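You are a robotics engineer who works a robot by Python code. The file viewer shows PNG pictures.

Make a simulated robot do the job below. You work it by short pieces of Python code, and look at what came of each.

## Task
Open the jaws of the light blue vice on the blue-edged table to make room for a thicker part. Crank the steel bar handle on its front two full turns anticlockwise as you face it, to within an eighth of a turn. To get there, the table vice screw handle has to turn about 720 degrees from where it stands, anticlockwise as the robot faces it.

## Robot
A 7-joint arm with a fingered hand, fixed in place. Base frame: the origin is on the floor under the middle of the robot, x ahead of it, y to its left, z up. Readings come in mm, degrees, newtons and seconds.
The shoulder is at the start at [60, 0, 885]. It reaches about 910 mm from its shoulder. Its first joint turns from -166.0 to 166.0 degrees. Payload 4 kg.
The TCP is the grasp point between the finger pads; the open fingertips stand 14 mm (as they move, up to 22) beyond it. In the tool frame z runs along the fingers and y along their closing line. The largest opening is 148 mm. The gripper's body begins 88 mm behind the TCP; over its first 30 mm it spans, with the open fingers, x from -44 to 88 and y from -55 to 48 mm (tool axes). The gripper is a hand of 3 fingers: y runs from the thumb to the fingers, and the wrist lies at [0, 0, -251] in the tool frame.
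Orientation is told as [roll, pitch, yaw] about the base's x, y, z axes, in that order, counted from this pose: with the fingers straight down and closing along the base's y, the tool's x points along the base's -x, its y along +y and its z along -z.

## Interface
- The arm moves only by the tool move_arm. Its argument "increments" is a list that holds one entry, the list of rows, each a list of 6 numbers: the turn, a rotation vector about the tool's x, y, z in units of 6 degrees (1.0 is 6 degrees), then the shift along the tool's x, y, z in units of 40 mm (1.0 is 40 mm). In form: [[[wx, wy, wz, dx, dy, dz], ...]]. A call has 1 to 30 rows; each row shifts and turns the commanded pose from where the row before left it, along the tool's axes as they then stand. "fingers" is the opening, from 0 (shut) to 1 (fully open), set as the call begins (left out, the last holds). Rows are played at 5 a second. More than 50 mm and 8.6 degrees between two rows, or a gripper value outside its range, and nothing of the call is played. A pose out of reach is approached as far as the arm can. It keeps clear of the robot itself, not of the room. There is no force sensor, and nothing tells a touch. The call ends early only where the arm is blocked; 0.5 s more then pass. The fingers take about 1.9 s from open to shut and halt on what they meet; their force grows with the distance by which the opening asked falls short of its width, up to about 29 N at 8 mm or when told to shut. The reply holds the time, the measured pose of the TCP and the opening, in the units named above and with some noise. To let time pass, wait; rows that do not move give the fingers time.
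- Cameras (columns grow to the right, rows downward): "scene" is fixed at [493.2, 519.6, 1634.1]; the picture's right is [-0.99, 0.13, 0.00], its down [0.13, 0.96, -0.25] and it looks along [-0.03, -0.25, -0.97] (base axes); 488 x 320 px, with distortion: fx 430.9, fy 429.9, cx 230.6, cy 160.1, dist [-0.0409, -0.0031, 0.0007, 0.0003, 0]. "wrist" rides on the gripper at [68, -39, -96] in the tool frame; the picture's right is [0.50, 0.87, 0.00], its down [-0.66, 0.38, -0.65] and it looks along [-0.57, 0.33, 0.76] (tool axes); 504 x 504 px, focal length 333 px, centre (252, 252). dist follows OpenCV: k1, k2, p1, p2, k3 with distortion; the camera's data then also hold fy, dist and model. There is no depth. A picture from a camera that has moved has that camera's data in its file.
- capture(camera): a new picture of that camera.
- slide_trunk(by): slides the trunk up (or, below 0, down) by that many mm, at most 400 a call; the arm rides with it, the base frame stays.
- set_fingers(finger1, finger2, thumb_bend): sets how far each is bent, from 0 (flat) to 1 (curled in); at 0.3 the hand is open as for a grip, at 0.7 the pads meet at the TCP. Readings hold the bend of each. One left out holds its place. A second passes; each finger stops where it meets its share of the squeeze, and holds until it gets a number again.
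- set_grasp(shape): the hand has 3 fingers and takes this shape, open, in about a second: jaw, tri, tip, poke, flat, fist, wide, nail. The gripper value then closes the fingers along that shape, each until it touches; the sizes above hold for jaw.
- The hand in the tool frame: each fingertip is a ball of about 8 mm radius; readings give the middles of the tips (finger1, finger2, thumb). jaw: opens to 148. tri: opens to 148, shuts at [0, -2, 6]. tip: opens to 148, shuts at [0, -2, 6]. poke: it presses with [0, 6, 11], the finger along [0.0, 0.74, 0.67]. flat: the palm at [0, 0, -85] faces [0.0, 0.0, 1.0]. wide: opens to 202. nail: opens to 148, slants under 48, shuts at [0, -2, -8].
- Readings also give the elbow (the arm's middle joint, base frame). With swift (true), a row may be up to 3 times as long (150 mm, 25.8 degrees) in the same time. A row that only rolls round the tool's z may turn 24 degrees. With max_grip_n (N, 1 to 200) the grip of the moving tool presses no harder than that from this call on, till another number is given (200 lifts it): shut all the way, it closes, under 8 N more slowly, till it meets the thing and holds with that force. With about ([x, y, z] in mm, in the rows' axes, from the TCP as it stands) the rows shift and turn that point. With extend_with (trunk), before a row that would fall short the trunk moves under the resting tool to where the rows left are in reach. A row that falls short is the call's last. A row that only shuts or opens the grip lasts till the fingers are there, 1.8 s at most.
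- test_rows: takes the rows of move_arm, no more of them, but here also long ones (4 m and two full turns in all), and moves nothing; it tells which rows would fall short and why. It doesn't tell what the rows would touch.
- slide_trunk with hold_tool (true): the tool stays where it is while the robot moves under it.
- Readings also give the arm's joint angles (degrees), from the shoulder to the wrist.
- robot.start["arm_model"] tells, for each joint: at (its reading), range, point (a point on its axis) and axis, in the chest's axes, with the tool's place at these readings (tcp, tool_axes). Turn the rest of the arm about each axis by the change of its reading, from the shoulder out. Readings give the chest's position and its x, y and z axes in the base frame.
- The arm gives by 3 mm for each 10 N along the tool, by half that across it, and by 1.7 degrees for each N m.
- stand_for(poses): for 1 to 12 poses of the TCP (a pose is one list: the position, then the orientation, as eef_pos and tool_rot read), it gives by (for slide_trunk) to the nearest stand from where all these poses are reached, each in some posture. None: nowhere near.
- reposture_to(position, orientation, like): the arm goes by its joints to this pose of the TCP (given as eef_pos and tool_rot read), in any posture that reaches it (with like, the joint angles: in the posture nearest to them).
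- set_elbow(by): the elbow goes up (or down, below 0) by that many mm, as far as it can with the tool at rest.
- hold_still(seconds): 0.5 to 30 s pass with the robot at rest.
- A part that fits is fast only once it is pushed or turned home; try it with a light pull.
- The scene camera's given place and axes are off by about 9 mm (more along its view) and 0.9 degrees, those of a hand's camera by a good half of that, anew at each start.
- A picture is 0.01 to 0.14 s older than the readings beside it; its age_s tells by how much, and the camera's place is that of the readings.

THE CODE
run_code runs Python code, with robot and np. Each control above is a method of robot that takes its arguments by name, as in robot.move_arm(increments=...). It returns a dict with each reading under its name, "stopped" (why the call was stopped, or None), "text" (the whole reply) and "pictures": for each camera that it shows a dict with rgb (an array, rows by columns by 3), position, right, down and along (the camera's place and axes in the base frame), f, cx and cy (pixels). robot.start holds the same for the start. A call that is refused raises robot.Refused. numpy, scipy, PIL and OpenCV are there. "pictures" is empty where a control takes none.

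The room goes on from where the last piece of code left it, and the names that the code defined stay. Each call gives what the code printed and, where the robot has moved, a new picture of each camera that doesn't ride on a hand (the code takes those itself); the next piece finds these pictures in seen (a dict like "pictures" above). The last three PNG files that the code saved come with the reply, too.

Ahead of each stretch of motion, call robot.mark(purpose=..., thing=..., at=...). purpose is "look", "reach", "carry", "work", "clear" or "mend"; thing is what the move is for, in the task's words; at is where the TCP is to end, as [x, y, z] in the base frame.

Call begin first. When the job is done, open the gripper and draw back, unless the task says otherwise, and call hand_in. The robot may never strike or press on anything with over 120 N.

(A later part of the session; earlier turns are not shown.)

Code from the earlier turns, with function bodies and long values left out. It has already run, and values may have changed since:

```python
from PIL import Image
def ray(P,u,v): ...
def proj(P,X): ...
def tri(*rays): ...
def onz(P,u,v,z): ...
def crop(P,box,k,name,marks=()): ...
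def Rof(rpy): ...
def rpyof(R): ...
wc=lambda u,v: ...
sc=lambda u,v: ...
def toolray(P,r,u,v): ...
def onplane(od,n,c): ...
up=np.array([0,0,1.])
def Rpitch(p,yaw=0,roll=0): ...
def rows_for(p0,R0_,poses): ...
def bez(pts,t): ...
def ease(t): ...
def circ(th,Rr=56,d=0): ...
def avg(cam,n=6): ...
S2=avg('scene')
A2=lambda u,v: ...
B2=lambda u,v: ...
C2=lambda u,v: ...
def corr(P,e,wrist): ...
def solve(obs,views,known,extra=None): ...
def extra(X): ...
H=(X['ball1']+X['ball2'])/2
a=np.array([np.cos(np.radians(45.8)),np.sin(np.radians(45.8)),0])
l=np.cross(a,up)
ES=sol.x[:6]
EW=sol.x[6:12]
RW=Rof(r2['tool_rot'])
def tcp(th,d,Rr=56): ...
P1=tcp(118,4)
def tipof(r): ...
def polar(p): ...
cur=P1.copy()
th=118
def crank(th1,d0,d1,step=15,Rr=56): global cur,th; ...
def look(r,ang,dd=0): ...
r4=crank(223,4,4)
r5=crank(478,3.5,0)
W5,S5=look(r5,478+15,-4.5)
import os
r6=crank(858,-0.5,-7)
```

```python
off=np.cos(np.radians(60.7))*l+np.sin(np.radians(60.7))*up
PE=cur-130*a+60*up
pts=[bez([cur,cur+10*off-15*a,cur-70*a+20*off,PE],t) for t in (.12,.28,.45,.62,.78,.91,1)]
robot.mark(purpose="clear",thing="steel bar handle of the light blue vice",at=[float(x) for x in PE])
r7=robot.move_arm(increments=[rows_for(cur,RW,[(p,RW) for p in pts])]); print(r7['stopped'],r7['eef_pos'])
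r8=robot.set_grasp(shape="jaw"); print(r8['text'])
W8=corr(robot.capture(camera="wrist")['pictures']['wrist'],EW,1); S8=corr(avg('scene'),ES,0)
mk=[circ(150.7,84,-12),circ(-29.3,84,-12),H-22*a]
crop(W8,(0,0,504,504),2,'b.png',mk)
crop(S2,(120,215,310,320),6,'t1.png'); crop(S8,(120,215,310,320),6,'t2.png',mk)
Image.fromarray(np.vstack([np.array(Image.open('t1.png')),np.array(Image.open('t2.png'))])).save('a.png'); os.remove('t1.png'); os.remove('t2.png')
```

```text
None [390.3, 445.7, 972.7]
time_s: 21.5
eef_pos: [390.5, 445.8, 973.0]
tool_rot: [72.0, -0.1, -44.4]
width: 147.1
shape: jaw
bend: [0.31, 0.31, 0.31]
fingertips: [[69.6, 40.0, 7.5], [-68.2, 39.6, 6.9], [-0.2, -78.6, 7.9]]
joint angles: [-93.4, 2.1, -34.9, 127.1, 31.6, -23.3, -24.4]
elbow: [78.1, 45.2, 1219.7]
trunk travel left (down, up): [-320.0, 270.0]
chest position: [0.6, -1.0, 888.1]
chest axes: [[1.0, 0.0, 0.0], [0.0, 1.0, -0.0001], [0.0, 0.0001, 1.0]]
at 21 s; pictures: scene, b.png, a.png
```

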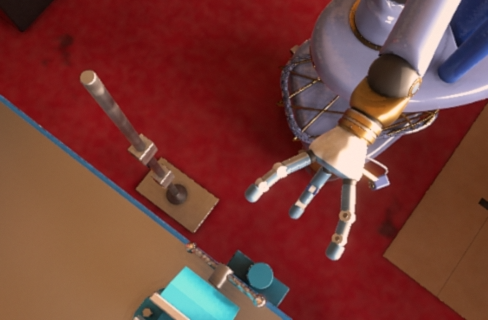

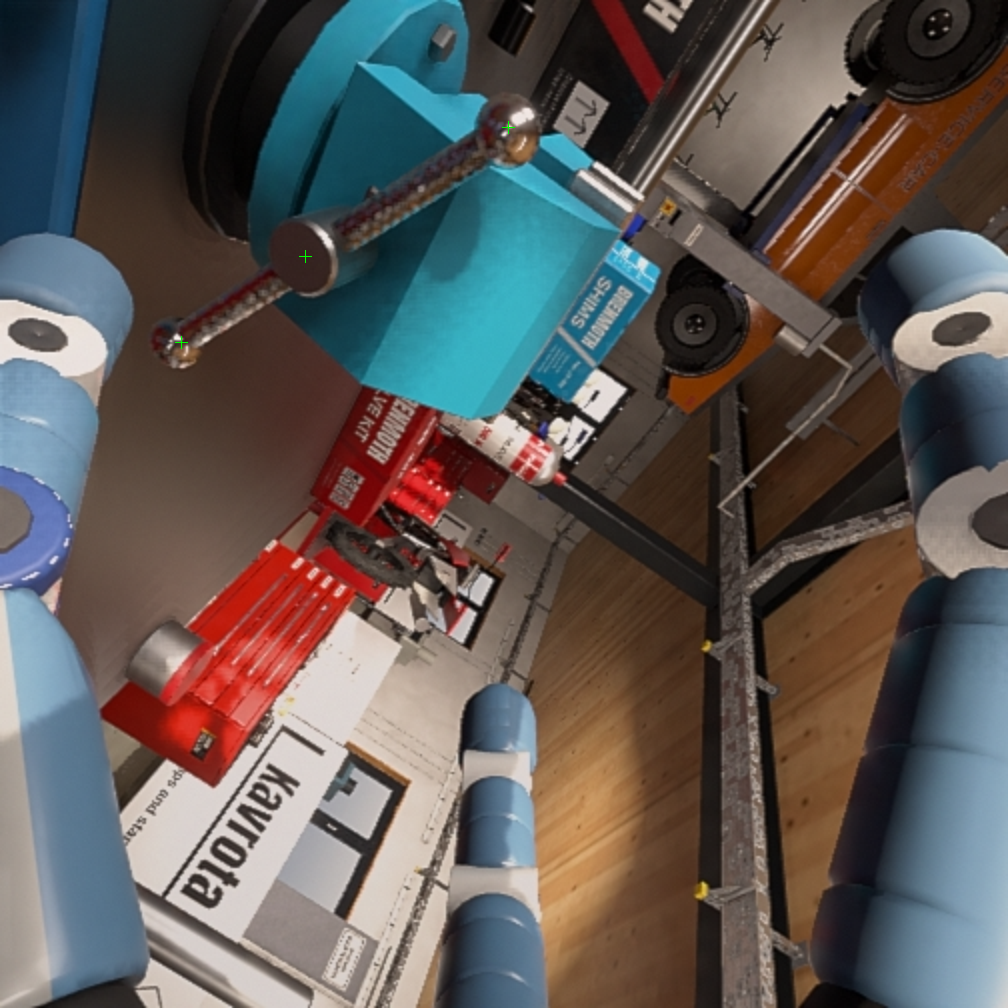

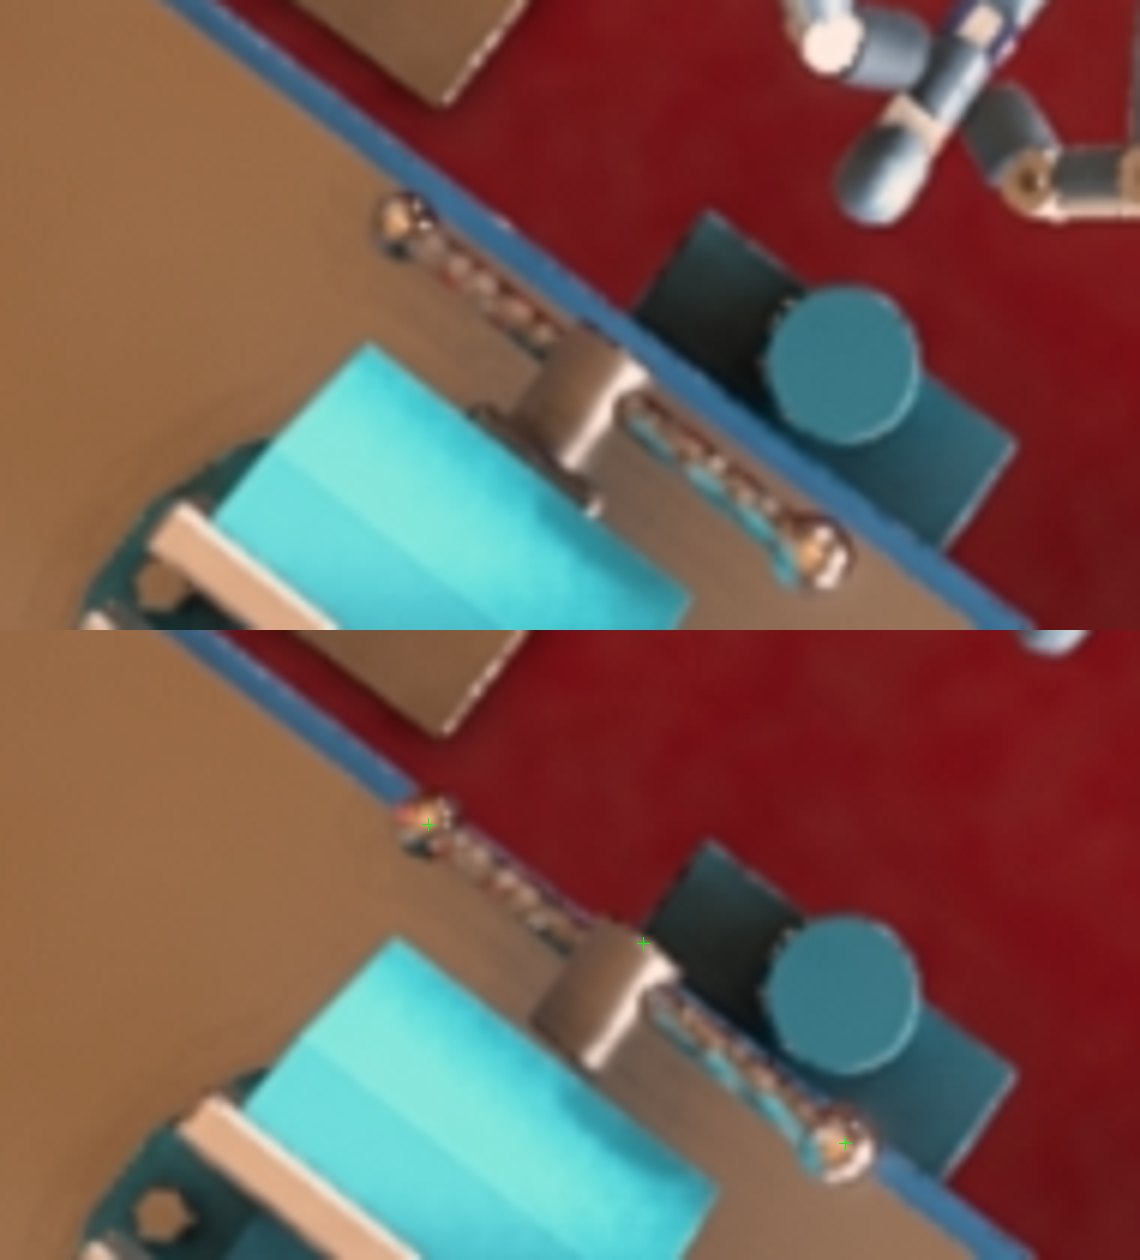

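Request:
hand_in()

```text
Handed in.
```

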